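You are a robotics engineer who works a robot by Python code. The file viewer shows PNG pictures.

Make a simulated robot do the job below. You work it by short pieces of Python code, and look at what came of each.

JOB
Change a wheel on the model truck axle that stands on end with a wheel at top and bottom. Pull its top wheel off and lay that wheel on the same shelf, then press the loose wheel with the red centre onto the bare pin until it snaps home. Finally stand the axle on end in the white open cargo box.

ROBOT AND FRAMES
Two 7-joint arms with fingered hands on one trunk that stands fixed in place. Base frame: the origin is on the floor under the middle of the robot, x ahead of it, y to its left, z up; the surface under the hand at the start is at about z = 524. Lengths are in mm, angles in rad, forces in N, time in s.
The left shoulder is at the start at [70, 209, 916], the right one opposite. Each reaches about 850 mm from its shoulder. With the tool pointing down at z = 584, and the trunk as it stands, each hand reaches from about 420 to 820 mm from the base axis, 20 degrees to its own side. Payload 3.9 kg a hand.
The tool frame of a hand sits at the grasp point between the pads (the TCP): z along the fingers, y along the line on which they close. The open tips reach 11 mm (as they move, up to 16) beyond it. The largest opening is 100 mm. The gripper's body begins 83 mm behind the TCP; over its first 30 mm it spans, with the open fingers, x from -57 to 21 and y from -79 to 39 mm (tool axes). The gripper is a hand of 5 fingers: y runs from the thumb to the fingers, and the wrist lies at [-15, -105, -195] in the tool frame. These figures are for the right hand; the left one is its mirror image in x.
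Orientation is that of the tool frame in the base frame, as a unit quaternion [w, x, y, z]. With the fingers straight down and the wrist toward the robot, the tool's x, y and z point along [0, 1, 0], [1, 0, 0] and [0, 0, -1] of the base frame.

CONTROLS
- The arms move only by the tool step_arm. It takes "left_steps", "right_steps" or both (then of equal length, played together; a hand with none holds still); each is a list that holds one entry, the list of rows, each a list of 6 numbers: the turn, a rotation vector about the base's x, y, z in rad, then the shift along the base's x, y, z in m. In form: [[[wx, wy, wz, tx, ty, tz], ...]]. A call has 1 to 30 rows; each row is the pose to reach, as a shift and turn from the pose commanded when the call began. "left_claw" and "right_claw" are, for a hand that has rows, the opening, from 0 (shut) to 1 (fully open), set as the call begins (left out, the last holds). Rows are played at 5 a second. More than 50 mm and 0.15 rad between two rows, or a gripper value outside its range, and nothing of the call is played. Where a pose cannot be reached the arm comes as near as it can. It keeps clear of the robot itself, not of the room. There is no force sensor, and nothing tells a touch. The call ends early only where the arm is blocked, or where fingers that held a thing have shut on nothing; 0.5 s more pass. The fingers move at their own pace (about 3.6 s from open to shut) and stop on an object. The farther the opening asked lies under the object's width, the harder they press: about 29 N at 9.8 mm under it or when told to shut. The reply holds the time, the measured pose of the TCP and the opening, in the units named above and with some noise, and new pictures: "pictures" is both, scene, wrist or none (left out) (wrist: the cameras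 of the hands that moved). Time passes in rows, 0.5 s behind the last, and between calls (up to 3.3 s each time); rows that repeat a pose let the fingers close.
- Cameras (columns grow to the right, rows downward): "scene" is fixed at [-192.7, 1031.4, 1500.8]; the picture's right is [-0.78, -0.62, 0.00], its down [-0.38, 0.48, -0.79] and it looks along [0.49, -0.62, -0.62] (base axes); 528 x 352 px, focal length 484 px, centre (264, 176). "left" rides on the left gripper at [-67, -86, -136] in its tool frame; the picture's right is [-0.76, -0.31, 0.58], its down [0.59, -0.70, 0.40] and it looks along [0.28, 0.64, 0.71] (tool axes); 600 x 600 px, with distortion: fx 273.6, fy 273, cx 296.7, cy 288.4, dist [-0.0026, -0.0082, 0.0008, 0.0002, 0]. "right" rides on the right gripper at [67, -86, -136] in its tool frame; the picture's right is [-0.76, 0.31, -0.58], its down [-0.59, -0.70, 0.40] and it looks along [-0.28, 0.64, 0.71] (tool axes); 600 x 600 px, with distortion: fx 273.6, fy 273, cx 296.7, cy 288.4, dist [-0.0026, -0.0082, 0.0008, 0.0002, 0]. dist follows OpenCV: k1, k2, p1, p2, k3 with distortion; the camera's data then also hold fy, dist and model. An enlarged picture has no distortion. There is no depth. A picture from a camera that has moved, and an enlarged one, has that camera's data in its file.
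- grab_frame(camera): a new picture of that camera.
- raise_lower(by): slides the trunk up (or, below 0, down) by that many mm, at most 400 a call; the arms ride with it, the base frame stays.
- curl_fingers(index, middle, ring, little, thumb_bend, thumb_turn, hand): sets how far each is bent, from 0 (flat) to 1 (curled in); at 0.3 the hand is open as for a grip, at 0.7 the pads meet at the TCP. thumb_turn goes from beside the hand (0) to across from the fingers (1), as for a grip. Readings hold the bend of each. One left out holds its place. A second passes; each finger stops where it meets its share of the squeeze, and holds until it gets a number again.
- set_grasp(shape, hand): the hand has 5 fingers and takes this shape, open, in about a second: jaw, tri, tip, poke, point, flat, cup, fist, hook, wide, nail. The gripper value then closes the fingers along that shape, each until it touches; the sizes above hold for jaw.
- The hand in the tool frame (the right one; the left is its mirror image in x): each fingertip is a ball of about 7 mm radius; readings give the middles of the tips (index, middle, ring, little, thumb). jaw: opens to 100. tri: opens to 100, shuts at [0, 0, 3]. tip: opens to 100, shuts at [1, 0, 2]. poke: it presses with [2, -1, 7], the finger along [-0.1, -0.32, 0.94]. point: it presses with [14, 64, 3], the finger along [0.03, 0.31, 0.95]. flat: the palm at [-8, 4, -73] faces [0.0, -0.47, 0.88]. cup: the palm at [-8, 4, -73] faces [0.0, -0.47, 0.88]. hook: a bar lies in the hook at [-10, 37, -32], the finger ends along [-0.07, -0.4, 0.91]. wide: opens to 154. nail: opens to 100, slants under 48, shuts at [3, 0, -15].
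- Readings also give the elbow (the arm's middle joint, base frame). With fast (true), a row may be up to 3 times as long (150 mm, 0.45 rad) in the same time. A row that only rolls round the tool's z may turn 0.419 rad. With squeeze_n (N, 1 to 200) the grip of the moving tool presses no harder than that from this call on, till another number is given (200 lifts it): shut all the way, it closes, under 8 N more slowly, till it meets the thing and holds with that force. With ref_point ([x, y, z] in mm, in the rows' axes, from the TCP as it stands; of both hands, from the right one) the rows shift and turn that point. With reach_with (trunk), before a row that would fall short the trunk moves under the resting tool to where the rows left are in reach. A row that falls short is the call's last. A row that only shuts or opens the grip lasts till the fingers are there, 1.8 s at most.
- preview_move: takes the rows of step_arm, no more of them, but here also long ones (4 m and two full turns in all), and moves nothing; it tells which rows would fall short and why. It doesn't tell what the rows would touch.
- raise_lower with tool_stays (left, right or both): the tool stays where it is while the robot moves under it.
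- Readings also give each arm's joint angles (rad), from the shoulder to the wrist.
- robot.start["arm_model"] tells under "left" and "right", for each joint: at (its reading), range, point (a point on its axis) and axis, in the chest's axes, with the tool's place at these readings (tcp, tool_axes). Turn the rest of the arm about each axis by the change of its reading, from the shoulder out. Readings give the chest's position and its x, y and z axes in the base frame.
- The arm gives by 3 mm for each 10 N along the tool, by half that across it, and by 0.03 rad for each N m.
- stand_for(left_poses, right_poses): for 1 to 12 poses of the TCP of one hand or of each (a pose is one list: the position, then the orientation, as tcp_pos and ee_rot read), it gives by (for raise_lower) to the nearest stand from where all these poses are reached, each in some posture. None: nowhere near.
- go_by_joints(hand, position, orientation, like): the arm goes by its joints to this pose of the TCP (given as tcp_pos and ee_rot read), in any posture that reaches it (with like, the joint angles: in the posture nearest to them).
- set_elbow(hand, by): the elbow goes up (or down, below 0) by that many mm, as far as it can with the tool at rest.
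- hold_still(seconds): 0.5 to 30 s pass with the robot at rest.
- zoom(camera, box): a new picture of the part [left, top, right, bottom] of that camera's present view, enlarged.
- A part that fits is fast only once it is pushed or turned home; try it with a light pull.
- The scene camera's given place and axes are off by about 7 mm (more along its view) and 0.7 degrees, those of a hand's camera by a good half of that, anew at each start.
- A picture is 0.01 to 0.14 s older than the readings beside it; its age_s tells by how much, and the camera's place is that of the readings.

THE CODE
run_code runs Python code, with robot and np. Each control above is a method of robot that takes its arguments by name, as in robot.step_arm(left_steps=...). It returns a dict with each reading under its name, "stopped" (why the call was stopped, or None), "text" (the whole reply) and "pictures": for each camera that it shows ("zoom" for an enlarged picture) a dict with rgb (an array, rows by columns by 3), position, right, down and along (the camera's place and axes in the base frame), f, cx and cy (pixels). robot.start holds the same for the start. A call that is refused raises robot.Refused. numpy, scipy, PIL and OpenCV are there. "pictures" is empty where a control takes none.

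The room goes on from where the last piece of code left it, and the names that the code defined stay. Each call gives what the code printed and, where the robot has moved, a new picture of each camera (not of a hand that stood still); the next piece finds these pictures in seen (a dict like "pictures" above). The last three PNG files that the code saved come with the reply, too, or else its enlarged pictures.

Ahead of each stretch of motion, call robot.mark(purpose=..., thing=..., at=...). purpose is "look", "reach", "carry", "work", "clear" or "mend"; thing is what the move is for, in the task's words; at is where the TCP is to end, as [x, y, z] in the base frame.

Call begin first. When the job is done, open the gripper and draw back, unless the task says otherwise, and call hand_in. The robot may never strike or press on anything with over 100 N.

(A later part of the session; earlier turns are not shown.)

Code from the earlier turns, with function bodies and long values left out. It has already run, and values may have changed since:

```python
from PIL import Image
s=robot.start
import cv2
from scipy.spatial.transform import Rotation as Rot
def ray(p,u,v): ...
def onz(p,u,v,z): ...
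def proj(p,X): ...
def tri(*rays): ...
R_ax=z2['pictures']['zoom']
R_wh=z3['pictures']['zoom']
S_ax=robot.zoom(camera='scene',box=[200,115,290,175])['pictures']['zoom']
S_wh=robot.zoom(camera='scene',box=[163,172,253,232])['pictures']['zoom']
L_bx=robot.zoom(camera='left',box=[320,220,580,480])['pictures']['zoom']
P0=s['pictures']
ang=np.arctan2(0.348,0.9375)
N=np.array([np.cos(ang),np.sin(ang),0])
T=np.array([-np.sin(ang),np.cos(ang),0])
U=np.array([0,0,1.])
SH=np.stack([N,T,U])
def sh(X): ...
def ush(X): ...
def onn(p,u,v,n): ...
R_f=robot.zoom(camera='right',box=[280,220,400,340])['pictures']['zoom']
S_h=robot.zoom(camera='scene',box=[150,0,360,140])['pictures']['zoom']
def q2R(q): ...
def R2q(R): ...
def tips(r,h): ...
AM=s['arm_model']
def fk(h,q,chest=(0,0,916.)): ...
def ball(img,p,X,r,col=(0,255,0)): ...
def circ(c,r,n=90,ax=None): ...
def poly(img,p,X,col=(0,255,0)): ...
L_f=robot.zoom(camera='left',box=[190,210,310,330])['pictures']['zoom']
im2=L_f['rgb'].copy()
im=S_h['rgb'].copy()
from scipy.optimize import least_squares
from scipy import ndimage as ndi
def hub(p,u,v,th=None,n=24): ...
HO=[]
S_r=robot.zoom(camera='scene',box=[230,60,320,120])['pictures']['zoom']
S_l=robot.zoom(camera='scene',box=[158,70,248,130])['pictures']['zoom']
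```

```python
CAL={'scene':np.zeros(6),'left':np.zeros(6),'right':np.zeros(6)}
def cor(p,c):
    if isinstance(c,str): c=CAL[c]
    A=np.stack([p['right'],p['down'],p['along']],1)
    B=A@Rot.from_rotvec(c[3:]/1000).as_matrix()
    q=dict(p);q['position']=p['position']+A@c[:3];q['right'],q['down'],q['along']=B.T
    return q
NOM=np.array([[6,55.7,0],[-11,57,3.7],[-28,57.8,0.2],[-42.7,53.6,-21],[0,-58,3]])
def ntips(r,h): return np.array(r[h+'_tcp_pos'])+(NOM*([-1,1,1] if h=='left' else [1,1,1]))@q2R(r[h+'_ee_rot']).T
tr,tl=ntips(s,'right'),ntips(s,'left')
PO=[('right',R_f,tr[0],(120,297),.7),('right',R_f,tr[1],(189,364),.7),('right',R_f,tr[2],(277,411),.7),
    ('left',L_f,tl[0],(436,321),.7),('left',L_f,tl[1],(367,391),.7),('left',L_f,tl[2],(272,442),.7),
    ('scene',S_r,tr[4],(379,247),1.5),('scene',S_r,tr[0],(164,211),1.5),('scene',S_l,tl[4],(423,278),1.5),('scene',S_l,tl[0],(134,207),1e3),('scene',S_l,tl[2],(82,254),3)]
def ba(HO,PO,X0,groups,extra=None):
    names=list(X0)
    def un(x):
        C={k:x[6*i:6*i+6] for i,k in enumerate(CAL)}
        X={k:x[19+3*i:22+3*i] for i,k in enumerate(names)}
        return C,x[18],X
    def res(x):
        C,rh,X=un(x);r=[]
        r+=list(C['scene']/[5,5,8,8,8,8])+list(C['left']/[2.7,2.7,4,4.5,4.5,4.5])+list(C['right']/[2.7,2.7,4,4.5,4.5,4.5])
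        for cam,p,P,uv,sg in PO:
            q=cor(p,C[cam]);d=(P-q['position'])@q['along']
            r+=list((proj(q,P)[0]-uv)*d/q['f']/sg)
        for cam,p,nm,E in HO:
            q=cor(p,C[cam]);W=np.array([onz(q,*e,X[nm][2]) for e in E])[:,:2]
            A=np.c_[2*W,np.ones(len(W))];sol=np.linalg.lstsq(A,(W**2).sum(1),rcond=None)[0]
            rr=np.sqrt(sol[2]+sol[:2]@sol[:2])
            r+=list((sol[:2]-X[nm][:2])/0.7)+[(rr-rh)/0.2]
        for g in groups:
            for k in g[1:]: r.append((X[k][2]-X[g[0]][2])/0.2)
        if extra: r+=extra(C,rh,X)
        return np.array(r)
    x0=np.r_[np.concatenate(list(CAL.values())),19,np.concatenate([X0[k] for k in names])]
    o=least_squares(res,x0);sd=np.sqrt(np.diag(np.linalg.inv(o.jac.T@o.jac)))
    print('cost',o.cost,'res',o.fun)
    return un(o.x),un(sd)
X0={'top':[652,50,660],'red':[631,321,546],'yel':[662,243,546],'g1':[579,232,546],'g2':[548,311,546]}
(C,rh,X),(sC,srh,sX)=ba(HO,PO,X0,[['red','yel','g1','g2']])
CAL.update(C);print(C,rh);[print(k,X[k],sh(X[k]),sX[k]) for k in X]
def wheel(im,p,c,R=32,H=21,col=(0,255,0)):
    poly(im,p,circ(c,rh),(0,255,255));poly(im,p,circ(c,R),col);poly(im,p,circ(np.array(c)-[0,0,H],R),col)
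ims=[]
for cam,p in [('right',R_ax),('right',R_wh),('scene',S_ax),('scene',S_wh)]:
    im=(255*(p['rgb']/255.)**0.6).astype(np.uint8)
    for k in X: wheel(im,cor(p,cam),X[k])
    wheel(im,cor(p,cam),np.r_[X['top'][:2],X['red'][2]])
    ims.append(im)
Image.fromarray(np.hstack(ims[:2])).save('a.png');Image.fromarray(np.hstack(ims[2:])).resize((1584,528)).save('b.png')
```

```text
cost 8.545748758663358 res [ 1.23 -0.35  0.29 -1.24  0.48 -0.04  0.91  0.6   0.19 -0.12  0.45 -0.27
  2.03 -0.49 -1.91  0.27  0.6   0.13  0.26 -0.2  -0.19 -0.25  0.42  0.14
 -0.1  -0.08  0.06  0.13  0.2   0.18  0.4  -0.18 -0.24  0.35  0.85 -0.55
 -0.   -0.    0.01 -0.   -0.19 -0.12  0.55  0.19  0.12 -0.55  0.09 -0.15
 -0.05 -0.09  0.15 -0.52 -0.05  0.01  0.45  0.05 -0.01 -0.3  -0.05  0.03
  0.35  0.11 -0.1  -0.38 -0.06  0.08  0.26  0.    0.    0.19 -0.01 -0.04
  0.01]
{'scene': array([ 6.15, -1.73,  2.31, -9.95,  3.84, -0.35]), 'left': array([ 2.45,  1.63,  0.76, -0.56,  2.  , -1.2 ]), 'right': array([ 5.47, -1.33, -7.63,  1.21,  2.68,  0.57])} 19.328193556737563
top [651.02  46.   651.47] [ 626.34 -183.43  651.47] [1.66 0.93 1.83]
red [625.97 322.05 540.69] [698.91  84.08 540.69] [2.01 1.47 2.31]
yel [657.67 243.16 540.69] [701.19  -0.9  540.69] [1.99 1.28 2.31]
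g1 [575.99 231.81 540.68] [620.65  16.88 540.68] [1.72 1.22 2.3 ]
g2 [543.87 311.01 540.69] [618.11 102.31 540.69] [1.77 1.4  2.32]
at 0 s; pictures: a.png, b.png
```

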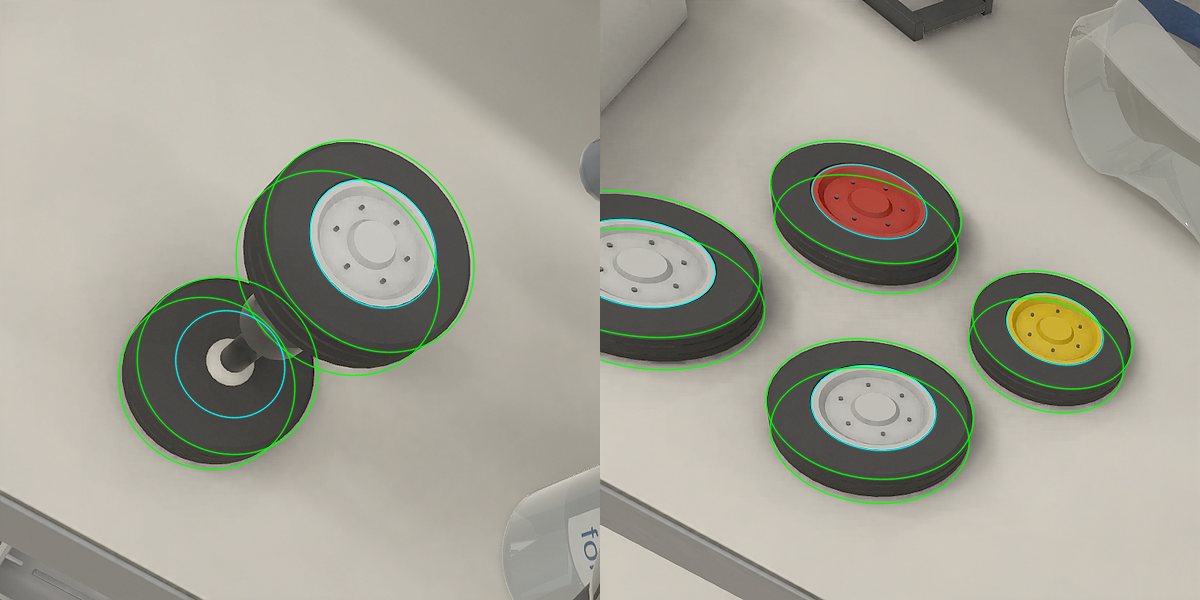

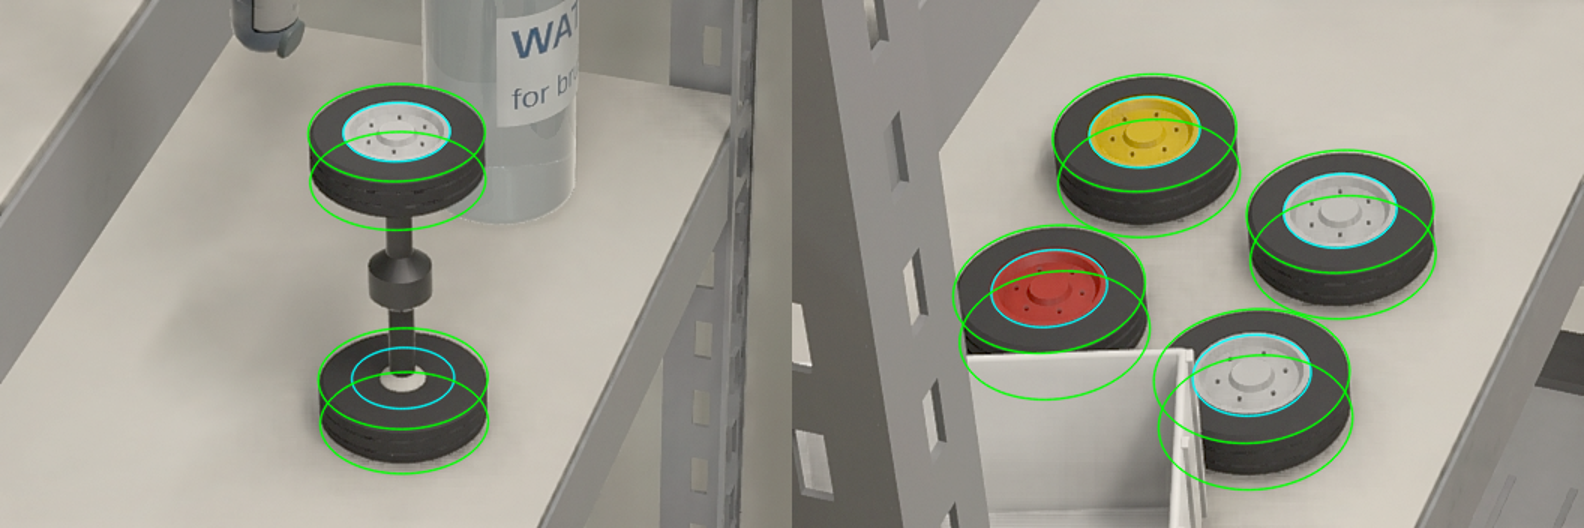

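```python
from scipy.interpolate import PchipInterpolator, CubicSpline
from scipy.spatial.transform import Slerp
q=cor(S_ax,'scene');A=X['top'].copy()
for z_ in (541,560,575,580,585,590,595,600,605,634): print(z_,proj(q,[A[0],A[1],z_]))
for cam,p,uv in [('right',P0['right'],(0,268)),('right',P0['right'],(240,398)),('left',L_bx,(600,254)),('left',L_bx,(200,467)),('scene',S_ax,(487,85)),('scene',S_ax,(362,352))]: print('edge',sh(onz(cor(p,cam),*uv,524)))
for uv in [(326,0),(578,308),(565,0)]: print('R lip',sh(onn(cor(P0['right'],'right'),*uv,545)))
for uv in [(599,175),(599,209),(320,394)]: print('L lip',sh(onn(cor(P0['left'],'left'),*uv,545)))
print('post',sh(onn(cor(P0['left'],'left'),100,467,545)),sh(onn(cor(P0['left'],'left'),380,447,545)))
def RL(psi,th=33):
    th=np.radians(th);R=np.stack([np.cos(th)*T+np.sin(th)*U,N,np.sin(th)*T-np.cos(th)*U],1)
    return Rot.from_euler('z',psi,degrees=True).as_matrix()@R
def RR(al,be=10):
    al,be=np.radians([al,be]);f=np.cos(al)*N+np.sin(al)*T
    z=np.cos(be)*f-np.sin(be)*U;x=np.cos(be)*U+np.sin(be)*f
    return np.stack([x,np.cross(z,x),z],1)
CMD={h:(np.array(s[h+'_tcp_pos'],float),q2R(s[h+'_ee_rot'])) for h in('left','right')}
def path(h,keys,n,ease=True):
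    # keys: (u,pos,R), u in (0,1]
    u=[0]+[k[0] for k in keys];P=[CMD[h][0]]+[np.array(k[1],float) for k in keys];Rs=[CMD[h][1]]+[k[2] for k in keys]
    w=np.arange(1,n+1)/n
    if ease: w=0.5*w+0.5*(3*w**2-2*w**3)
    ur=[a for a,b in zip(u,Rs) if b is not None];Rs=[b for b in Rs if b is not None]
    return list(zip(PchipInterpolator(u,P)(w),Slerp(ur,Rot.from_matrix(Rs))(np.clip(w,0,1)).as_matrix()))
def rows(h,poses):
    p0,R0=CMD[h]
    return [[list(map(float,np.r_[Rot.from_matrix(R@R0.T).as_rotvec(),(p-p0)/1000])) for p,R in poses]]
def ik(h,p,R,q,chest=(0,0,916.)):
    q=np.array(q,float);lim=np.array(AM[h]['range'])
    for _ in range(60):
        pc,Rc,pts,ax=fk(h,q,chest);e=np.r_[(p-pc)/300,Rot.from_matrix(R@Rc.T).as_rotvec()]
        if np.linalg.norm(e)<1e-4: break
        J=np.r_[np.cross(ax,pc-pts).T/300,ax.T]
        q=np.clip(q+J.T@np.linalg.solve(J@J.T+1e-3*np.eye(6),e),lim[:,0],lim[:,1])
    return q,np.linalg.norm(e)
def lipd(P):
    P=np.atleast_2d(sh(P));return np.hypot(np.maximum(545-P[:,0],0),np.maximum(np.maximum(897-P[:,2],P[:,2]-945),0))
def clr(h,q,chest=(0,0,916.)):
    p,R,pts,ax=fk(h,q,chest);m=-1 if h=='left' else 1
    hand=p+np.array([[x*m,y,z] for x in(-58,24) for y,z in[(67,11),(67,-40),(39,-90),(0,-120),(-68,11)]])@R.T
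    return np.array([lipd(pts[5])[0]-55,lipd(pts[6]+(pts[6]-pts[5])*.2)[0]-42,lipd(np.linspace(pts[3],pts[5],8)).min()-55,lipd(hand).min()])
def maxstep(h,poses):
    P=[CMD[h]]+poses
    return max(np.linalg.norm(a[0]-b[0]) for a,b in zip(P,P[1:])),max(Rot.from_matrix(a[1]@b[1].T).magnitude() for a,b in zip(P,P[1:]))
Rr=RR(62);Rl=RL(-60)
gR=np.array([A[0],A[1],590.]);preR=gR-70*Rr[:,2]
pR=path('right',[(0.45,ush([545,-255,680]),None),(0.85,preR-8*Rr[:,2],Rr),(1,preR,Rr)],24)
pL=path('left',[(0.2,ush([450,240,985]),RL(-8,4)),(0.5,ush([450,120,830]),None),(0.78,ush([520,-40,715]),None),(1,ush([590,-130,680]),Rl)],24)
for h,pp in(('right',pR),('left',pL)):
    print(h,maxstep(h,pp));qq=s[h+'_joint angles']
    for i,(p,R) in enumerate(pp):
        qq,e=ik(h,p,R,qq)
        if i%2: print(i,sh(p).round(),qq,round(e,3),sh(fk(h,qq)[2][3]).round(),clr(h,qq).round())
pv=robot.preview_move(left_steps=rows('left',pL),right_steps=rows('right',pR));print(pv)
```

```text
541 [[268.22 251.  ]]
560 [[267.51 223.88]]
575 [[266.94 202.19]]
580 [[266.75 194.9 ]]
585 [[266.56 187.58]]
590 [[266.37 180.23]]
595 [[266.17 172.86]]
600 [[265.98 165.45]]
605 [[265.79 158.01]]
634 [[264.64 114.3 ]]
edge [549.66  50.51 524.  ]
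edge [ 560.22 -275.48  524.  ]
edge [550.02   5.48 524.  ]
edge [545.33 329.28 524.  ]
edge [ 562.81 -411.38  524.  ]
edge [ 553.92 -132.8   524.  ]
R lip [ 545.   -109.79  906.42]
R lip [ 545.   -256.57  906.6 ]
R lip [ 545.   -153.58  942.21]
L lip [545.    76.56 955.63]
L lip [545.    68.96 918.13]
L lip [545.   298.12 900.57]
post [ 545.    442.39 1006.08] [545.   426.99 447.54]
right (np.float64(14.746620235812083), 0.08968138103414477)
1 [ 529. -206.  765.] [ 2.3   0.48  0.85  1.84  1.38  0.74 -2.27] 0.0 [ 151. -400. 1079.] [71. 43. 71. 21.]
3 [ 529. -219.  750.] [ 2.25  0.57  0.83  1.86  1.34  0.64 -2.18] 0.0 [ 142. -422. 1060.] [77. 48. 77. 32.]
5 [ 531. -232.  732.] [ 2.17  0.67  0.82  1.87  1.3   0.51 -2.08] 0.0 [ 132. -444. 1035.] [83. 60. 83. 50.]
7 [ 535. -244.  712.] [ 2.07  0.76  0.84  1.85  1.25  0.37 -1.98] 0.0 [ 123. -463. 1005.] [92. 79. 92. 73.]
9 [ 541. -253.  691.] [ 1.92  0.83  0.89  1.81  1.2   0.22 -1.85] 0.0 [ 117. -476.  971.] [109. 105. 109. 100.]
11 [ 550. -256.  669.] [ 1.7   0.88  1.03  1.74  1.12  0.08 -1.71] 0.0 [ 112. -484.  926.] [134. 135. 134. 131.]
13 [ 564. -257.  644.] [ 1.45  0.87  1.21  1.62  1.12 -0.06 -1.64] 0.0 [ 114. -481.  880.] [167. 172. 167. 169.]
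15 [ 578. -256.  621.] [ 1.29  0.81  1.29  1.49  1.19 -0.25 -1.57] 0.0 [ 123. -469.  846.] [204. 209. 204. 207.]
17 [ 587. -253.  607.] [ 1.17  0.74  1.33  1.37  1.26 -0.41 -1.48] 0.0 [ 131. -456.  820.] [237. 239. 236. 236.]
19 [ 591. -250.  603.] [ 1.12  0.71  1.37  1.33  1.3  -0.49 -1.44] 0.0 [ 133. -448.  806.] [253. 253. 250. 250.]
21 [ 593. -247.  602.] [ 1.11  0.7   1.37  1.32  1.31 -0.48 -1.45] 0.0 [ 135. -447.  805.] [252. 253. 250. 250.]
23 [ 594. -244.  602.] [ 1.11  0.69  1.38  1.32  1.31 -0.48 -1.45] 0.0 [ 136. -446.  804.] [252. 253. 250. 250.]
left (np.float64(41.48912150438402), 0.06699777863363915)
1 [514. 259. 989.] [ 2.97 -0.4  -1.04  1.98  1.19 -1.23 -0.59] 0.103 [ 166.   66. 1184.] [198. 146. 198.   5.]
3 [474. 255. 988.] [ 2.97 -0.4  -1.09  2.11  1.23 -1.31 -0.67] 0.29 [ 165.   67. 1185.] [183. 131. 183.   5.]
5 [450. 239. 985.] [ 2.97 -0.4  -1.08  2.22  1.24 -1.38 -0.7 ] 0.473 [ 165.   67. 1185.] [167. 122. 167.  27.]
7 [444. 208. 955.] [ 2.97 -0.4  -0.94  2.38  1.25 -1.33 -0.75] 0.725 [ 168.   64. 1183.] [131. 108. 131.  69.]
9 [445. 167. 892.] [ 2.97 -0.4  -0.61  2.51  1.21 -1.07 -0.9 ] 0.839 [ 171.   56. 1180.] [107. 112. 107. 111.]
11 [450. 120. 830.] [ 2.97 -0.4  -0.24  2.51  1.46 -0.56 -1.39] 0.561 [ 172.   46. 1175.] [102.  97. 102.  92.]
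13 [467.  63. 781.] [ 2.97 -0.35  0.02  2.51  2.13 -0.25 -2.18] 0.376 [ 176.   53. 1178.] [120. 109. 120.  97.]
15 [496.   1. 738.] [ 2.97 -0.4   0.14  2.46  2.86 -0.28 -2.84] 0.138 [ 168.   37. 1171.] [122. 102. 122.  78.]
17 [525. -48. 711.] [ 2.87 -0.4   0.14  2.28  2.86 -0.34 -2.85] 0.103 [ 191.   28. 1162.] [89. 68. 89. 49.]
19 [550. -84. 694.] [ 2.73 -0.4   0.11  2.13  2.86 -0.34 -2.93] 0.127 [ 222.   17. 1146.] [59. 49. 59. 56.]
21 [ 572. -112.  684.] [ 2.62 -0.4   0.08  2.    2.86 -0.32 -3.  ] 0.142 [ 245.    9. 1131.] [34. 38. 34. 64.]
23 [ 590. -130.  680.] [ 2.55 -0.4   0.04  1.91  2.86 -0.3  -3.  ] 0.21 [ 260.    5. 1119.] [17. 34. 17. 68.]
{'stopped': None, 'text': "left hand would fall short: row 1, 2, 3, 4, 5, 6, 7, 8, 9, 10, 11, 12, 13, 14, 15, 16, 17, 18, 19, 20, 21, 22, 23, 24 (row 1: the arm would meet the robot's body; short by 16.0 mm and 0.017 rad; another posture of the arm reaches the last pose; with reach_with the robot looks for a place from which the rows are in reach)\nleft fingertips at the last pose, as now bent (base frame): [[638.0, 44.0, 675.0], [650.0, 56.0, 681.0], [659.0, 64.0, 694.0], [657.0, 68.0, 720.0], [556.0, 122.0, 676.0]]\nright fingertips at the last pose, as now bent (base frame): [[697.0, -29.0, 609.0], [699.0, -28.0, 592.0], [698.0, -35.0, 575.0], [691.0, -57.0, 564.0], [585.0, -12.0, 602.0]]", 'left hand would fall short': "row 1, 2, 3, 4, 5, 6, 7, 8, 9, 10, 11, 12, 13, 14, 15, 16, 17, 18, 19, 20, 21, 22, 23, 24 (row 1: the arm would meet the robot's body; short by 16.0 mm and 0.017 rad; another posture of the arm reaches the last pose; with reach_with the robot looks for a place from which the rows are in reach)", 'left fingertips at the last pose, as now bent (base frame)': [[638.0, 44.0, 675.0], [650.0, 56.0, 681.0], [659.0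, 64.0, 694.0], [657.0, 68.0, 720.0], [556.0, 122.0, 676.0]], 'right fingertips at the last pose, as now bent (base frame)': [[697.0, -29.0, 609.0], [699.0, -28.0, 592.0], [698.0, -35.0, 575.0], [691.0, -57.0, 564.0], [585.0, -12.0, 602.0]], 'pictures': {}}
at 0 s; pictures: scene
```

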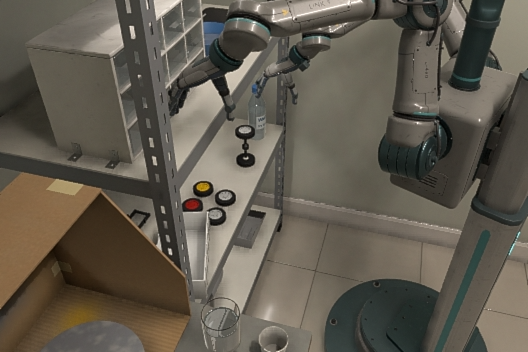

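```python
def swiv(h,q,chest=(0,0,916.)):
    pts=fk(h,q,chest)[2];S,E,W=pts[1],pts[3],pts[5]
    a=(W-S)/np.linalg.norm(W-S);u=U-a*(a@U);u/=np.linalg.norm(u);o=np.cross(u,a)*(1 if h=='left' else -1)
    return np.degrees(np.arctan2((E-S)@o,(E-S)@u))
def iks(h,p,R,sw,q0,chest=(0,0,916.)):
    def f(q):
        pc,Rc,_,_=fk(h,q,chest);return np.r_[(p-pc)/300,Rot.from_matrix(R@Rc.T).as_rotvec(),np.radians(swiv(h,q,chest)-sw)]
    o=least_squares(f,q0);return o.x,o.cost
print(swiv('left',s['left_joint angles']),swiv('right',s['right_joint angles']))
wrap=lambda q:(q+np.pi)%(2*np.pi)-np.pi
for nm,p,R in [('axle',ush([626,-183,655]),RL(-60)),('lay',ush([665,-78,535]),RL(-48)),('red',ush([699,84,535]),RL(-50)),('box',ush([597,335,730]),RL(-35)),('boxdn',ush([597,335,648]),RL(-35))]:
    print(nm)
    for sw in (20,50,80,110):
        out=[]
        for q0 in ([2,.6,-.9,1.7,1,-.8,-1],[2,.6,-.9,1.7,-1,.8,1],[2,.6,-.9,1.7,-1,-.8,1],[2,.6,-.9,1.7,1,.8,-1]):
            qq,c=iks('left',p,R,sw,q0);qq=wrap(qq)
            if c<1e-6 and not any(np.allclose(qq,o,atol=.02) for o in out): out.append(qq)
        for qq in sorted(out,key=lambda a:a[5]): print('  ',sw,qq,sh(fk('left',qq)[2][3]).round(),clr('left',qq).round())
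```

```text
-26.66684304026164 47.27925136573235
axle
   20 [ 2.2  -0.03  0.45  1.6  -1.98 -0.54  1.37] [ 364.   66. 1064.] [ 33.  73.  25. 110.]
   20 [ 2.2  -0.03  0.45  1.6   0.89  0.54 -2.05] [ 364.   66. 1064.] [ 33.  73.  25. 110.]
   50 [ 1.96  0.3   0.82  1.6  -2.   -0.88  1.12] [ 412.  137. 1005.] [ 33.  73.  23. 110.]
   50 [-1.18  2.85 -2.32  1.6   0.68  0.88 -2.48] [ 412.  137. 1005.] [ 33.  73.  23. 110.]
   50 [ 1.96  0.3   0.82  1.6   0.68  0.88 -2.48] [ 412.  137. 1005.] [ 33.  73.  23. 110.]
   80 [ 1.58  0.49  1.31  1.6  -2.1  -1.19  0.91] [428. 182. 912.] [ 33.  73.  30. 110.]
   80 [-1.56  2.65 -1.83  1.6   0.39  1.19 -2.89] [428. 182. 912.] [ 33.  73.  30. 110.]
   80 [ 1.58  0.49  1.31  1.6   0.39  1.19 -2.89] [428. 182. 912.] [ 33.  73.  30. 110.]
   110 [1.13 0.49 1.87 1.6  0.06 1.43 2.99] [407. 188. 809.] [ 33.  73.  33. 110.]
   110 [-2.01  2.66 -1.28  1.6   0.06  1.43  2.99] [407. 188. 809.] [ 33.  73.  33. 110.]
lay
   20 [ 1.91  0.08  0.31  1.5  -2.3  -0.66  1.77] [406.  86. 986.] [136. 192.  38. 230.]
   20 [ 1.91  0.08  0.31  1.5   0.51  0.65 -1.71] [406.  86. 986.] [136. 192.  38. 230.]
   50 [ 1.72  0.41  0.72  1.5  -2.3  -0.89  1.41] [427. 167. 935.] [136. 192.  39. 230.]
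   50 [ 1.72  0.41  0.72  1.5   0.37  0.89 -2.21] [427. 167. 935.] [136. 192.  39. 230.]
   80 [ 1.36  0.62  1.26  1.5  -2.4  -1.09  1.09] [417. 222. 854.] [136. 192.  74. 230.]
   80 [ 1.36  0.62  1.26  1.5   0.16  1.09 -2.65] [417. 222. 854.] [136. 192.  74. 230.]
   110 [-2.25  2.53 -1.24  1.5  -2.55 -1.23  0.76] [377. 236. 765.] [136. 192. 129. 230.]
   110 [ 0.89  0.62  1.9   1.5  -2.55 -1.23  0.76] [377. 236. 765.] [136. 192. 129. 230.]
   110 [-2.25  2.53 -1.24  1.5  -0.09  1.23 -3.06] [377. 236. 765.] [136. 192. 129. 230.]
red
   20 [ 2.    0.45  0.14  1.62 -2.93 -0.52  1.99] [415. 198. 998.] [135. 192.  17. 230.]
   20 [ 2.    0.45  0.14  1.62 -0.06  0.52 -1.42] [415. 198. 998.] [135. 192.  17. 230.]
   50 [ 1.82  0.83  0.59  1.62 -2.64 -0.61  1.27] [402. 288. 943.] [135. 192.  38. 230.]
   50 [ 1.82  0.83  0.59  1.62  0.19  0.61 -2.18] [402. 288. 943.] [135. 192.  38. 230.]
   80 [ 1.24  1.06  1.4   1.62 -2.51 -0.77  0.74] [367. 338. 857.] [135. 192.  86. 230.]
   80 [-1.9   2.09 -1.74  1.62  0.23  0.77 -2.81] [367. 338. 857.] [135. 192.  86. 230.]
   80 [ 1.24  1.06  1.4   1.62  0.23  0.77 -2.81] [367. 338. 857.] [135. 192.  86. 230.]
   110 [-2.61  2.21 -0.8   1.62 -2.49 -0.94  0.31] [320. 337. 763.] [135. 192. 127. 230.]
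   110 [-2.61  2.21 -0.8   1.62  0.15  0.94  2.95] [320. 337. 763.] [135. 192. 127. 230.]
box
   20 [ 3.08  0.53 -0.71  2.15  2.83 -0.21  2.18] [ 230.  311. 1152.] [33. 13. 33. 35.]
   20 [ 3.08  0.53 -0.71  2.15 -0.42  0.21 -1.06] [ 230.  311. 1152.] [33. 13. 33. 35.]
   50 [-2.76  0.89 -0.81  2.15 -2.06 -0.43  0.56] [ 182.  409. 1076.] [33. 13. 33. 35.]
   50 [-2.76  0.89 -0.81  2.15  0.86  0.43 -2.8 ] [ 182.  409. 1076.] [33. 13. 33. 35.]
   80 [-1.93  1.14 -1.34  2.15 -1.88 -0.86  0.25] [154. 458. 955.] [33. 13. 33. 35.]
   80 [-1.93  1.14 -1.34  2.15  0.82  0.86  2.94] [154. 458. 955.] [33. 13. 33. 35.]
   110 [-0.84  1.05 -2.14  2.15 -1.86 -1.29  0.08] [154. 445. 823.] [33. 13. 33. 35.]
   110 [-0.84  1.05 -2.14  2.15  0.56  1.29  2.51] [154. 445. 823.] [33. 13. 33. 35.]
boxdn
   20 [ 2.87  0.71 -0.66  2.1   2.91 -0.44  2.15] [ 282.  333. 1109.] [ 62.  86.  62. 117.]
   20 [ 2.87  0.71 -0.66  2.1  -0.45  0.44 -1.21] [ 282.  333. 1109.] [ 62.  86.  62. 117.]
   50 [-2.88  1.07 -0.87  2.1  -2.59 -0.46  1.  ] [ 219.  422. 1036.] [ 62.  86.  62. 117.]
   50 [-2.88  1.07 -0.87  2.1   0.32  0.46 -2.38] [ 219.  422. 1036.] [ 62.  86.  62. 117.]
   80 [-1.72  1.21 -1.75  2.1  -2.2  -0.75  0.37] [167. 459. 921.] [ 62.  86.  62. 117.]
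   80 [-1.72  1.21 -1.75  2.1   0.55  0.75  3.12] [167. 459. 921.] [ 62.  86.  62. 117.]
   110 [-0.78  0.96 -2.38  2.1  -2.11 -1.1   0.03] [140. 435. 795.] [ 62.  86.  62. 117.]
   110 [-0.78  0.96 -2.38  2.1   0.44  1.1   2.58] [140. 435. 795.] [ 62.  86.  62. 117.]
   110 [2.36 2.18 0.76 2.1  0.44 1.1  2.58] [140. 435. 795.] [ 62.  86.  62. 117.]
at 0 s; pictures: none, as the robot has not moved
```

```python
WL=np.array([15,-105,-195.])
def pitch(a): return Rot.from_rotvec(T*np.radians(a)).as_matrix()
def byW(W,R): return ush(W)-R@WL,R
def pvw(**k):
    r=robot.preview_move(**{h+'_steps':rows(h,v) for h,v in k.items()})
    return [l for l in r['text'].split('\n') if 'fingertips' not in l]
k1=byW([402,325,1200],pitch(17)@RL(0,0))
k2=byW([415,250,1010],pitch(17)@RL(-10,5))
k3=byW([440,100,905],pitch(6)@RL(-38,20))
k4=(ush([590,-130,680]),Rl)
pL=path('left',[(0.2,*k1),(0.47,*k2),(0.72,*k3),(1,*k4)],28)
print(maxstep('left',pL));qq=s['left_joint angles']
for i,(p,R) in enumerate(pL):
    qq,e=ik('left',p,R,qq)
    print(i,sh(p).round(),qq,round(e,3),sh(fk('left',qq)[2][3]).round(),round(swiv('left',qq)),clr('left',qq).round())
print(pvw(left=pL))
rest=[(ush([626,-183,644]),RL(-60)),(ush([626,-183,675]),RL(-60)),(ush([665,-78,535]),RL(-48)),(ush([699,84,535]),RL(-50)),(ush([626,-183,675]),RL(-60)),(ush([597,335,730]),RL(-35)),(ush([597,335,648]),RL(-35))]
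print(pvw(left=pL[1::2]+rest))
```

```text
(np.float64(42.692856432469426), 0.11043291592059198)
0 [534. 268. 989.] [ 2.97 -0.37 -1.02  1.89  1.13 -1.22 -0.5 ] 0.0 [ 169.   73. 1187.] -26 [211. 160. 211.  31.]
1 [516. 278. 989.] [ 2.97 -0.38 -1.06  1.9   1.13 -1.28 -0.51] 0.0 [ 168.   72. 1186.] -26 [218. 166. 218.  28.]
2 [498. 287. 988.] [ 2.97 -0.39 -1.1   1.91  1.12 -1.34 -0.51] 0.0 [ 166.   71. 1186.] -26 [226. 173. 226.  25.]
3 [479. 296. 987.] [ 2.97 -0.39 -1.14  1.92  1.11 -1.4  -0.5 ] 0.0 [ 165.   71. 1186.] -25 [233. 180. 233.  22.]
4 [462. 303. 986.] [ 2.97 -0.39 -1.17  1.92  1.08 -1.46 -0.49] 0.0 [ 165.   72. 1187.] -25 [238. 186. 238.  26.]
5 [450. 308. 985.] [ 2.96 -0.38 -1.18  1.91  1.06 -1.5  -0.47] 0.0 [ 167.   75. 1188.] -25 [240. 188. 240.  35.]
6 [445. 310. 983.] [ 2.95 -0.36 -1.18  1.89  1.04 -1.54 -0.44] 0.0 [ 172.   77. 1188.] -25 [237. 185. 237.  39.]
7 [446. 307. 971.] [ 2.95 -0.37 -1.17  1.92  1.04 -1.51 -0.49] 0.0 [ 172.   75. 1187.] -25 [227. 176. 227.  37.]
8 [446. 300. 946.] [ 2.94 -0.39 -1.15  2.    1.05 -1.44 -0.57] 0.0 [ 173.   68. 1184.] -26 [205. 155. 205.  28.]
9 [448. 288. 911.] [ 2.94 -0.4  -1.09  2.1   1.05 -1.32 -0.66] 0.001 [ 172.   64. 1183.] -26 [176. 127. 176.  17.]
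10 [450. 274. 871.] [ 2.94 -0.4  -1.01  2.2   1.06 -1.18 -0.76] 0.0 [ 174.   63. 1182.] -26 [144.  99. 144.  15.]
11 [452. 257. 832.] [ 2.91 -0.4  -0.93  2.28  1.11 -1.05 -0.86] 0.0 [ 182.   59. 1179.] -27 [116.  78. 116.  22.]
12 [456. 239. 800.] [ 2.89 -0.39 -0.85  2.33  1.17 -0.94 -0.95] 0.0 [ 191.   57. 1177.] -27 [95. 67. 95. 26.]
13 [461. 221. 779.] [ 2.89 -0.38 -0.75  2.37  1.24 -0.83 -1.09] 0.0 [ 191.   58. 1177.] -27 [87. 66. 87. 40.]
14 [473. 197. 759.] [ 2.9  -0.36 -0.63  2.4   1.33 -0.7  -1.27] 0.0 [ 192.   62. 1179.] -25 [79. 61. 79. 35.]
15 [488. 168. 741.] [ 2.9  -0.31 -0.51  2.4   1.44 -0.56 -1.47] 0.0 [ 199.   68. 1180.] -22 [70. 53. 70. 36.]
16 [505. 138. 726.] [ 2.88 -0.26 -0.38  2.38  1.59 -0.42 -1.7 ] 0.0 [ 210.   78. 1181.] -19 [62. 45. 62. 44.]
17 [521. 108. 714.] [ 2.84 -0.22 -0.28  2.35  1.81 -0.33 -2.  ] 0.0 [ 223.   82. 1178.] -16 [55. 41. 55. 53.]
18 [534.  78. 706.] [ 2.79 -0.28 -0.22  2.31  2.06 -0.36 -2.22] 0.0 [ 230.   60. 1167.] -19 [50. 40. 50. 60.]
19 [544.  51. 700.] [ 2.74 -0.37 -0.18  2.27  2.2  -0.4  -2.29] 0.0 [ 228.   32. 1154.] -23 [47. 41. 47. 65.]
20 [553.  24. 695.] [ 2.71 -0.4  -0.12  2.23  2.34 -0.38 -2.42] 0.0 [ 230.   21. 1146.] -24 [44. 43. 44. 69.]
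21 [561.  -3. 690.] [ 2.68 -0.4  -0.06  2.18  2.51 -0.34 -2.62] 0.0 [ 235.   17. 1141.] -22 [43. 45. 43. 73.]
22 [568. -29. 687.] [ 2.66 -0.4  -0.01  2.13  2.69 -0.31 -2.83] 0.001 [ 240.   14. 1137.] -21 [42. 48. 42. 77.]
23 [574. -53. 684.] [ 2.63 -0.4   0.03  2.08  2.84 -0.3  -3.  ] 0.018 [ 245.   11. 1132.] -19 [41. 50. 41. 79.]
24 [579. -75. 682.] [ 2.6  -0.4   0.04  2.03  2.86 -0.3  -3.  ] 0.086 [ 250.    9. 1128.] -19 [35. 46. 35. 77.]
25 [584. -96. 681.] [ 2.58 -0.4   0.04  1.98  2.86 -0.3  -3.  ] 0.129 [ 254.    7. 1125.] -18 [29. 42. 29. 75.]
26 [ 587. -114.  680.] [ 2.56 -0.4   0.04  1.94  2.86 -0.3  -3.  ] 0.172 [ 257.    6. 1122.] -18 [23. 38. 23. 72.]
27 [ 590. -130.  680.] [ 2.55 -0.4   0.04  1.91  2.86 -0.3  -3.  ] 0.21 [ 260.    5. 1119.] -18 [17. 34. 17. 68.]
["left hand would fall short: row 1, 2, 3, 4, 5, 6, 7, 8, 9, 10, 11, 12, 13, 14, 15, 16, 17, 18, 19, 20, 21, 22, 23, 24, 25, 26, 27, 28 (row 1: the arm would meet the robot's body; short by 12.0 mm and 0.017 rad; another posture of the arm reaches the last pose; with reach_with the robot looks for a place from which the rows are in reach)"]
["left hand would fall short: row 1, 2, 3, 4, 5, 6, 7, 8, 9, 10, 11, 12, 13, 14, 15, 16, 17, 18, 19, 20 (row 1: the arm would meet the robot's body; short by 33.0 mm and 0.052 rad; another posture of the arm reaches the last pose; with reach_with the robot looks for a place from which the rows are in reach)"]
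at 0 s; pictures: scene
```

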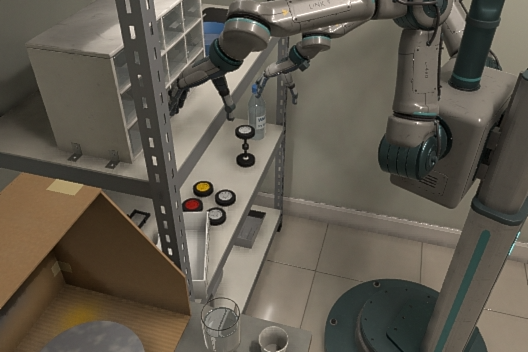

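```python
p0,R0=CMD['left'];W0=sh(p0+R0@WL);print(W0)
for d in [(0,0,0),(15,0,0),(-15,0,0),(0,15,0),(0,-15,0),(0,0,15),(0,0,-15),(-15,40,0),(0,40,10),(-10,20,0)]:
    print(d,str(pvw(left=[(p0+ush(d),R0)]))[:150])
for a in (5,20):
    print('pitch',a,str(pvw(left=[byW(W0,pitch(a)@R0)]))[:150])
    print('pitch+t',a,str(pvw(left=[byW(W0+[0,25,10],pitch(a)@R0)]))[:150])
_=robot.zoom(camera='scene',box=[300,0,528,152])
```

```text
[ 443.84  274.   1184.1 ]
(0, 0, 0) ['every row is in reach']
(15, 0, 0) ['every row is in reach']
(-15, 0, 0) ["left hand would fall short: row 1 (row 1: the arm would meet the robot's body; short by 15.0 mm and 0.0 rad; another posture of the arm reaches the 
(0, 15, 0) ['every row is in reach']
(0, -15, 0) ["left hand would fall short: row 1 (row 1: the arm would meet the robot's body; short by 14.0 mm and 0.0 rad; another posture of the arm reaches the 
(0, 0, 15) ['every row is in reach']
(0, 0, -15) ['every row is in reach']
(-15, 40, 0) ['every row is in reach']
(0, 40, 10) ['every row is in reach']
(-10, 20, 0) ['every row is in reach']
pitch 5 ['every row is in reach']
pitch+t 5 ['every row is in reach']
pitch 20 ["left hand would fall short: row 1 (row 1: the arm would meet the robot's body; short by 65.0 mm and 0.297 rad; another posture of the arm reaches th
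pitch+t 20 ['every row is in reach']
at 0 s; pictures: scene, 034_zoom.png
```

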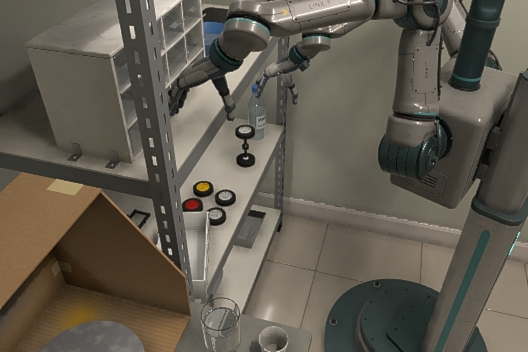

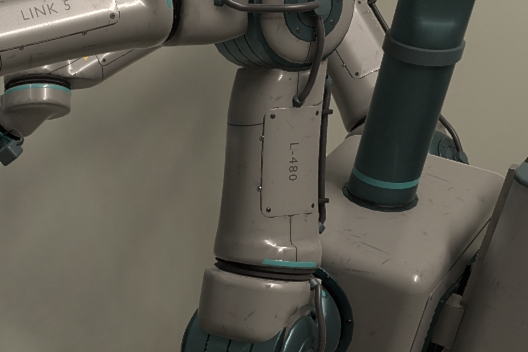

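```python
k1=byW([425,330,1205],pitch(25)@RL(0,0))
for nm,k2,k3 in [('a',byW([440,290,1010],pitch(30)@RL(0,0)),byW([450,130,880],pitch(10)@RL(-30,15))),
              ('b',byW([440,290,1010],pitch(30)@RL(0,0)),byW([450,200,860],pitch(10)@RL(-30,15))),
              ('c',byW([440,250,1010],pitch(30)@RL(-10,0)),byW([450,100,880],pitch(10)@RL(-38,20)))]:
    pL=path('left',[(0.2,*k1),(0.47,*k2),(0.72,*k3),(1,*k4)],30)
    print(nm,maxstep('left',pL),pvw(left=pL))
    print(pvw(left=pL[1::2]+rest))
```

```text
a (np.float64(43.04884532210784), 0.11861045470663586) ["left hand would fall short: row 23, 25, 26, 27, 28, 29, 30 (row 23: the arm would meet the robot's body; short by 9.0 mm and 0.017 rad; another posture of the arm reaches the last pose; with reach_with the robot looks for a place from which the rows are in reach)"]
["left hand would fall short: row 12, 13, 14, 15, 16, 17, 18, 19, 20, 21 (row 12: the arm would meet the robot's body; short by 38.0 mm and 0.105 rad; another posture of the arm reaches the last pose; with reach_with the robot looks for a place from which the rows are in reach)"]
b (np.float64(38.76456649386071), 0.11861045470663586) ["left hand would fall short: row 24, 26, 27, 28, 29, 30 (row 24: the arm would meet the robot's body; short by 10.0 mm and 0.017 rad; another posture of the arm reaches the last pose; with reach_with the robot looks for a place from which the rows are in reach)"]
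["left hand would fall short: row 12, 13, 14, 15, 16, 17, 18, 19, 20, 21 (row 12: the arm would meet the robot's body; short by 10.0 mm and 0.017 rad; another posture of the arm reaches the last pose; with reach_with the robot looks for a place from which the rows are in reach)"]
c (np.float64(42.381776196757315), 0.12645663419295863) ['every row is in reach']
['left hand would fall short: row 16, 17, 20 (row 16: the arm would meet the other arm; short by 13.0 mm and 0.0 rad; another posture of the arm reaches the last pose; with reach_with the robot looks for a place from which the rows are in reach)']
at 0 s; pictures: scene
```

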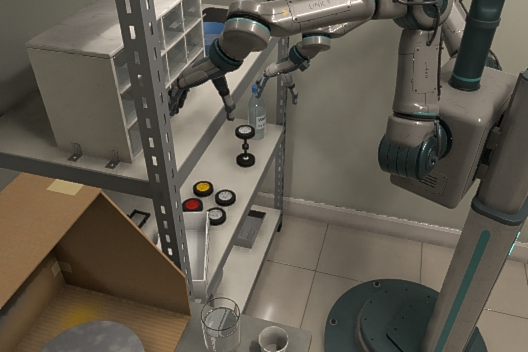

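```python
k4=(ush([597,-140,688]),Rl)
pL=path('left',[(0.22,*k1),(0.48,*k2),(0.73,*k3),(1,*k4)],30)
pR=path('right',[(0.35,ush([540,-255,680]),None),(0.75,preR-25*Rr[:,2],Rr),(1,preR,Rr)],30)
print(maxstep('left',pL),pvw(left=pL,right=pR))
print(pvw(left=pL[1::2]+[pL[-1]]+rest,right=pR[1::2]+[(gR,Rr)]*(len(rest)+1)))
def clr2(h,p,R):
    m=-1 if h=='left' else 1
    hand=p+np.array([[x*m,y,z] for x in(-58,24) for y,z in[(67,11),(67,-40),(39,-90),(0,-120),(-68,11)]])@R.T
    W=p+R@[-15*m,-105,-195];F=W+R@[0,39,52]
    return np.array([lipd(W)[0]-55,lipd(F)[0]-42,lipd(hand).min()]).round()
for p,R in pL: print(sh(p).round(),sh(p+R@WL).round(),clr2('left',p,R))
print([clr2('right',p,R).min() for p,R in pR[:8]])
```

```text
(np.float64(44.59834858848909), 0.12645663419295855) ['every row is in reach']
['every row is in reach']
[535. 267. 989.] [ 437.  282. 1188.] [211. 160.  31.]
[519. 277. 989.] [ 430.  292. 1192.] [217. 166.  28.]
[502. 286. 989.] [ 423.  301. 1195.] [224. 172.  24.]
[484. 295. 988.] [ 416.  310. 1199.] [230. 178.  20.]
[467. 303. 987.] [ 411.  318. 1202.] [235. 183.  22.]
[452. 309. 987.] [ 410.  324. 1204.] [237. 186.  34.]
[442. 313. 985.] [ 414.  328. 1205.] [236. 186.  45.]
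[438. 315. 984.] [ 425.  330. 1205.] [231. 181.  51.]
[437. 311. 974.] [ 428.  329. 1195.] [221. 172.  46.]
[436. 301. 951.] [ 429.  322. 1172.] [200. 151.  31.]
[433. 286. 918.] [ 431.  309. 1139.] [170. 124.  30.]
[431. 267. 879.] [ 432.  293. 1099.] [136.  95.  32.]
[430. 246. 839.] [ 434.  275. 1059.] [104.  72.  31.]
[429. 226. 805.] [ 438.  258. 1024.] [79. 59. 48.]
[432. 208. 779.] [435. 239. 999.] [68. 59. 49.]
[442. 189. 753.] [431. 214. 973.] [63. 58. 53.]
[460. 167. 727.] [433. 189. 947.] [57. 53. 61.]
[481. 143. 705.] [438. 164. 922.] [52. 50. 74.]
[502. 119. 687.] [445. 139. 901.] [45. 50. 86.]
[521.  94. 677.] [449. 115. 886.] [42. 53. 93.]
[535.  69. 675.] [451.  93. 879.] [40. 53. 93.]
[546.  44. 675.] [455.  69. 875.] [38. 51. 91.]
[557.  18. 675.] [457.  45. 872.] [36. 51. 90.]
[565.  -8. 676.] [459.  21. 868.] [35. 50. 89.]
[573. -34. 677.] [461.  -2. 866.] [35. 50. 87.]
[580. -59. 678.] [462. -24. 863.] [35. 50. 85.]
[585. -82. 680.] [462. -45. 862.] [35. 50. 83.]
[ 590. -104.  683.] [463. -64. 860.] [35. 49. 81.]
[ 594. -123.  685.] [463. -81. 860.] [35. 48. 79.]
[ 597. -140.  688.] [463. -96. 860.] [35. 47. 77.]
[np.float64(18.0), np.float64(21.0), np.float64(26.0), np.float64(33.0), np.float64(41.0), np.float64(50.0), np.float64(60.0), np.float64(71.0)]
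at 0 s; pictures: scene
```

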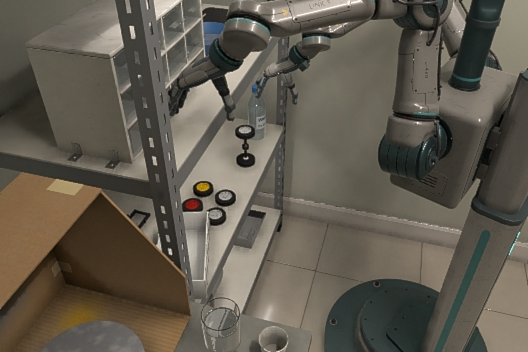

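```python
q=cor(S_ax,'scene')
b1=onz(q,334,149,524);b2=onz(q,383,124,524);print(sh(b1),sh(b2))
bt=tri(ray(cor(S_r,'scene'),157,250),ray(cor(S_r,'scene'),157,300))
B=onz(q,333,124,524);print('bottle',sh(B),np.linalg.norm(B-b1),np.linalg.norm(B-b2))
print('bottle R',[sh(onz(cor(R_ax,'right'),*uv,524)).round() for uv in[(502,550),(515,505),(515,598)]])
def handpts(h,op=100):
    m=-1 if h=='left' else 1;o=op/2+7
    P=[]
    for x in (12,-11,-28,-48):
        P+=list(np.linspace([x,o,4],[x,58,-35],4))+list(np.linspace([x,58,-35],[x,30,-85],4))+list(np.linspace([x,30,-85],[x,-30,-125],4))
    P+=list(np.linspace([0,-o,4],[0,-55,-60],5))
    return np.array(P)*[m,1,1]
def rclr(pp,op=100):
    out=[]
    for p,R in pp:
        H=p+handpts('right',op)@R.T
        db=np.linalg.norm(H[:,:2]-B[:2],axis=1).min()-32-10
        r=np.linalg.norm(H[:,:2]-A[:2],axis=1)
        dw=np.hypot(np.maximum(r-32,0),np.maximum(np.abs(H[:,2]-643)-9,0)).min()-10
        out.append((round(db),round(dw),round(H[:,2].min()-10-524)))
    return out
Rr=RR(58);preR=gR-55*Rr[:,2]
pR=path('right',[(0.4,ush([535,-235,670]),None),(0.75,ush([570,-245,608]),Rr),(1,preR,Rr)],30)
print(sh(preR),rclr(pR),maxstep('right',pR))
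print(pvw(left=pL,right=pR))
print(pvw(left=pL[1::2]+[pL[-1]]+rest,right=pR[1::2]+[(gR,Rr)]*(len(rest)+1)))
```

```text
[ 631.32 -314.84  524.  ] [ 611.35 -349.77  524.  ]
bottle [ 640.49 -340.23  524.  ] 26.99358973786309 30.663864926467863
bottle R [array([ 631., -314.,  524.]), array([ 650., -312.,  524.]), array([ 617., -327.,  524.])]
[ 597.63 -229.36  599.55] [(65, 107, 232), (62, 101, 224), (58, 94, 215), (55, 87, 206), (51, 80, 195), (47, 73, 184), (44, 66, 173), (41, 60, 161), (39, 54, 149), (36, 48, 137), (35, 42, 125), (33, 38, 113), (32, 34, 102), (30, 31, 90), (27, 30, 78), (24, 31, 67), (21, 34, 56), (18, 36, 47), (15, 39, 38), (12, 43, 32), (11, 46, 27), (8, 47, 24), (5, 47, 23), (4, 46, 21), (3, 45, 20), (2, 43, 19), (2, 42, 18), (3, 41, 18), (4, 40, 18), (5, 39, 18)] (np.float64(10.233602334536958), 0.08249368891686)
['every row is in reach']
['every row is in reach']
at 0 s; pictures: scene
```

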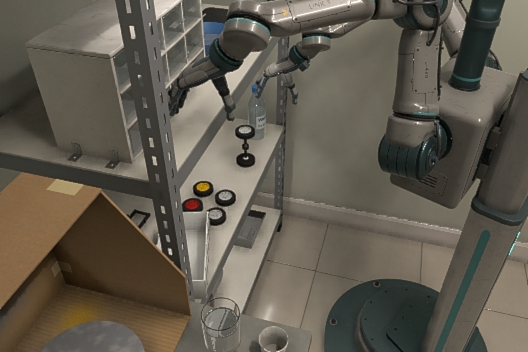

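```python
Rr=RR(56);preR=gR-42*Rr[:,2]-25*Rr[:,1]
pR=path('right',[(0.4,ush([530,-203,670]),None),(0.75,ush([555,-210,605]),Rr),(1,preR,Rr)],30)
print(sh(preR),rclr(pR),maxstep('right',pR))
print(pvw(left=pL,right=pR))
print(pvw(left=pL[1::2]+[pL[-1]]+rest,right=pR[1::2]+[(gR,Rr)]*(len(rest)+1)))
for psi in(-60,-65,-70):
    cl=ush([626,-183,644])+RL(psi)@[-67,-86,-136];cr=gR+Rr@[67,-86,-136];print(sh(cl),sh(cr),np.linalg.norm(cl-cr),clr2('left',ush([626,-183,672]),RL(psi)))
```

```text
[ 582.48 -203.74  597.29] [(67, 107, 232), (65, 100, 225), (63, 94, 216), (62, 86, 206), (60, 78, 196), (59, 70, 185), (57, 61, 174), (56, 53, 162), (55, 45, 150), (55, 37, 138), (55, 30, 126), (55, 24, 114), (55, 20, 102), (54, 14, 90), (54, 9, 78), (52, 8, 66), (51, 9, 54), (49, 10, 44), (48, 13, 36), (46, 17, 29), (46, 20, 24), (43, 21, 22), (41, 22, 20), (39, 21, 19), (38, 21, 17), (37, 21, 17), (36, 21, 16), (35, 20, 16), (35, 20, 15), (34, 20, 15)] (np.float64(10.013583507025624), 0.08311481946699746)
['every row is in reach']
['every row is in reach']
[ 470.19 -173.65  721.57] [ 486.65 -236.73  679.6 ] 77.5288648212606 [20. 55. 93.]
[ 471.6  -160.11  721.57] [ 486.65 -236.73  679.6 ] 88.64749795035951 [17. 55. 93.]
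[ 474.18 -146.74  721.57] [ 486.65 -236.73  679.6 ] 100.0740341805635 [13. 55. 93.]
at 0 s; pictures: scene
```

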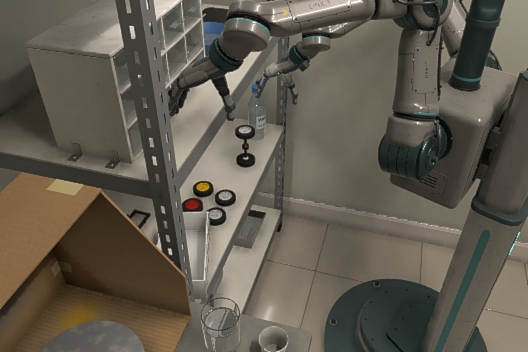

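```python
Rr=RR(60);preR=gR-43*Rr[:,2]-22*Rr[:,1]
pR=path('right',[(0.4,ush([526,-216,670]),None),(0.75,ush([552,-220,605]),Rr),(1,preR,Rr)],30)
c=np.array(rclr(pR));print(c.min(0));ok=pvw(left=pL,right=pR);print(ok)
LAST={}
def show(r):
    LAST.update(r)
    print('stopped',r['stopped'],'clock',r.get('clock'),'chest',r.get('chest position'))
    for h in('left','right'):
        if h+'_tcp_pos' not in r: continue
        p=np.array(r[h+'_tcp_pos']);R=q2R(r[h+'_ee_rot'])
        print(h,'sh',sh(p),'err',sh(p-CMD[h][0]),'rot',np.degrees(sh(Rot.from_matrix(R@CMD[h][1].T).as_rotvec())),'w',r[h+'_gripper_width'],r[h+'_bend'])
        print('   tips',r[h+'_fingertips'],'\n   q',r[h+'_joint angles'],'elbow',sh(r[h+'_elbow']).round(),'sw',round(swiv(h,r[h+'_joint angles'])),'clr',clr(h,r[h+'_joint angles'],r['chest position']).round())
    known=('clock','left_','right_','trunk travel','chest')
    ex=[l for l in r['text'].split('\n') if not l.startswith(known)]
    if ex: print(ex)
def go(left=None,right=None,**k):
    a={}
    if left: a['left_steps']=rows('left',left)
    if right: a['right_steps']=rows('right',right)
    r=robot.step_arm(**a,**k)
    for h,pp in(('left',left),('right',right)):
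        if pp: CMD[h]=pp[-1] if not r['stopped'] else (np.array(r[h+'_tcp_pos']),q2R(r[h+'_ee_rot']))
    show(r);return r
if ok==['every row is in reach'] and c.min()>=12:
    robot.mark(purpose='reach',thing='the axle and its top wheel',at=list(map(float,preR)))
    show(robot.set_grasp(shape='tri',hand='right'))
    show(robot.set_grasp(shape='tri',hand='left'))
    print(pvw(left=pL,right=pR))
```

```text
[28 18 16]
['every row is in reach']
stopped None clock 0.9 chest [-0.1, -0.1, 916.3]
left sh [548.83 258.99 989.2 ] err [0.  0.  0.1] rot [0. 0. 0.] w 99.5 [0.3, 0.3, 0.3, 0.3, 0.3, 0.98]
   tips [[-5.4, 55.7, -0.1], [11.0, 57.0, 3.1], [27.8, 58.4, 0.1], [42.6, 53.8, -21.3], [0.4, -57.7, 3.2]] 
   q [2.96, -0.368, -0.984, 1.88, 1.134, -1.166, -0.506] elbow [ 172.   74. 1186.] sw -27 clr [203. 153. 203.  32.]
right sh [ 528.95 -196.02  777.  ] err [-0.03 -0.09  0.  ] rot [0. 0. 0.] w 99.9 [0.31, 0.3, 0.9, 0.91, 0.29, 0.98]
   tips [[9.0, 54.7, -0.4], [-8.9, 56.6, 4.1], [-23.4, -15.4, -34.8], [-35.0, -13.6, -40.5], [0.4, -58.5, 3.0]] 
   q [2.335, 0.414, 0.862, 1.81, 1.417, 0.822, -2.344] elbow [ 156. -382. 1090.] sw 47 clr [70. 40. 70. 16.]
stopped None clock 1.8 chest [-0.1, -0.1, 916.3]
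left sh [548.83 258.99 989.1 ] err [0. 0. 0.] rot [0. 0. 0.] w 99.5 [0.31, 0.3, 0.9, 0.91, 0.29, 0.98]
   tips [[-9.0, 54.5, -0.9], [9.5, 57.0, 3.6], [23.7, -15.0, -34.6], [35.7, -14.7, -41.1], [0.4, -57.7, 3.2]] 
   q [2.96, -0.368, -0.984, 1.88, 1.134, -1.166, -0.506] elbow [ 172.   74. 1186.] sw -27 clr [203. 153. 203.  32.]
right sh [ 528.98 -195.93  777.  ] err [0. 0. 0.] rot [0. 0. 0.] w 99.9 [0.31, 0.3, 0.94, 0.96, 0.29, 0.98]
   tips [[9.0, 54.7, -0.4], [-8.9, 56.6, 4.1], [-24.7, -17.1, -41.6], [-33.9, -15.5, -49.1], [0.4, -58.5, 3.0]] 
   q [2.335, 0.412, 0.862, 1.81, 1.417, 0.82, -2.344] elbow [ 156. -382. 1090.] sw 47 clr [69. 40. 69. 16.]
['every row is in reach']
at 2 s; pictures: scene
```

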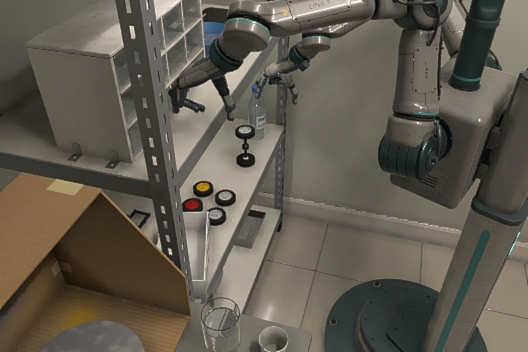

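```python
r=go(left=pL,right=pR,left_claw=0.85,right_claw=0.7)
```

```text
stopped None clock 8.3 chest [-0.1, -0.4, 915.8]
left sh [ 597.42 -140.59  686.2 ] err [ 0.42 -0.59 -1.8 ] rot [0.42 0.02 0.26] w 80.0 [0.37, 0.36, 0.93, 0.96, 0.36, 0.98]
   tips [[-9.2, 48.4, 2.1], [9.2, 49.6, 4.1], [24.6, -17.0, -40.8], [33.0, -15.6, -48.2], [-0.7, -50.7, 3.1]] 
   q [2.403, 0.007, 0.4, 1.848, 0.805, 0.522, -1.895] elbow [ 338.   85. 1111.] sw 16 clr [36. 49. 36. 79.]
right sh [ 585.1  -208.55  598.4 ] err [-1.01  0.55  0.93] rot [ 0.15 -0.04  0.13] w 70.1 [0.42, 0.42, 0.93, 0.96, 0.42, 0.99]
   tips [[9.2, 42.4, 4.0], [-8.9, 42.2, 4.4], [-24.7, -17.1, -41.6], [-33.1, -15.6, -48.8], [0.4, -42.6, 3.3]] 
   q [0.579, 0.606, 2.112, 1.417, 0.182, -0.14, -0.976] elbow [  84. -406.  714.] sw 119 clr [262. 260. 262. 255.]
["left joints allow a turn about the tool's z of: [0.349, -5.934]", "right joints allow a turn about the tool's z of: [0.698, -1.047]"]
at 8 s; pictures: scene, right, left
```

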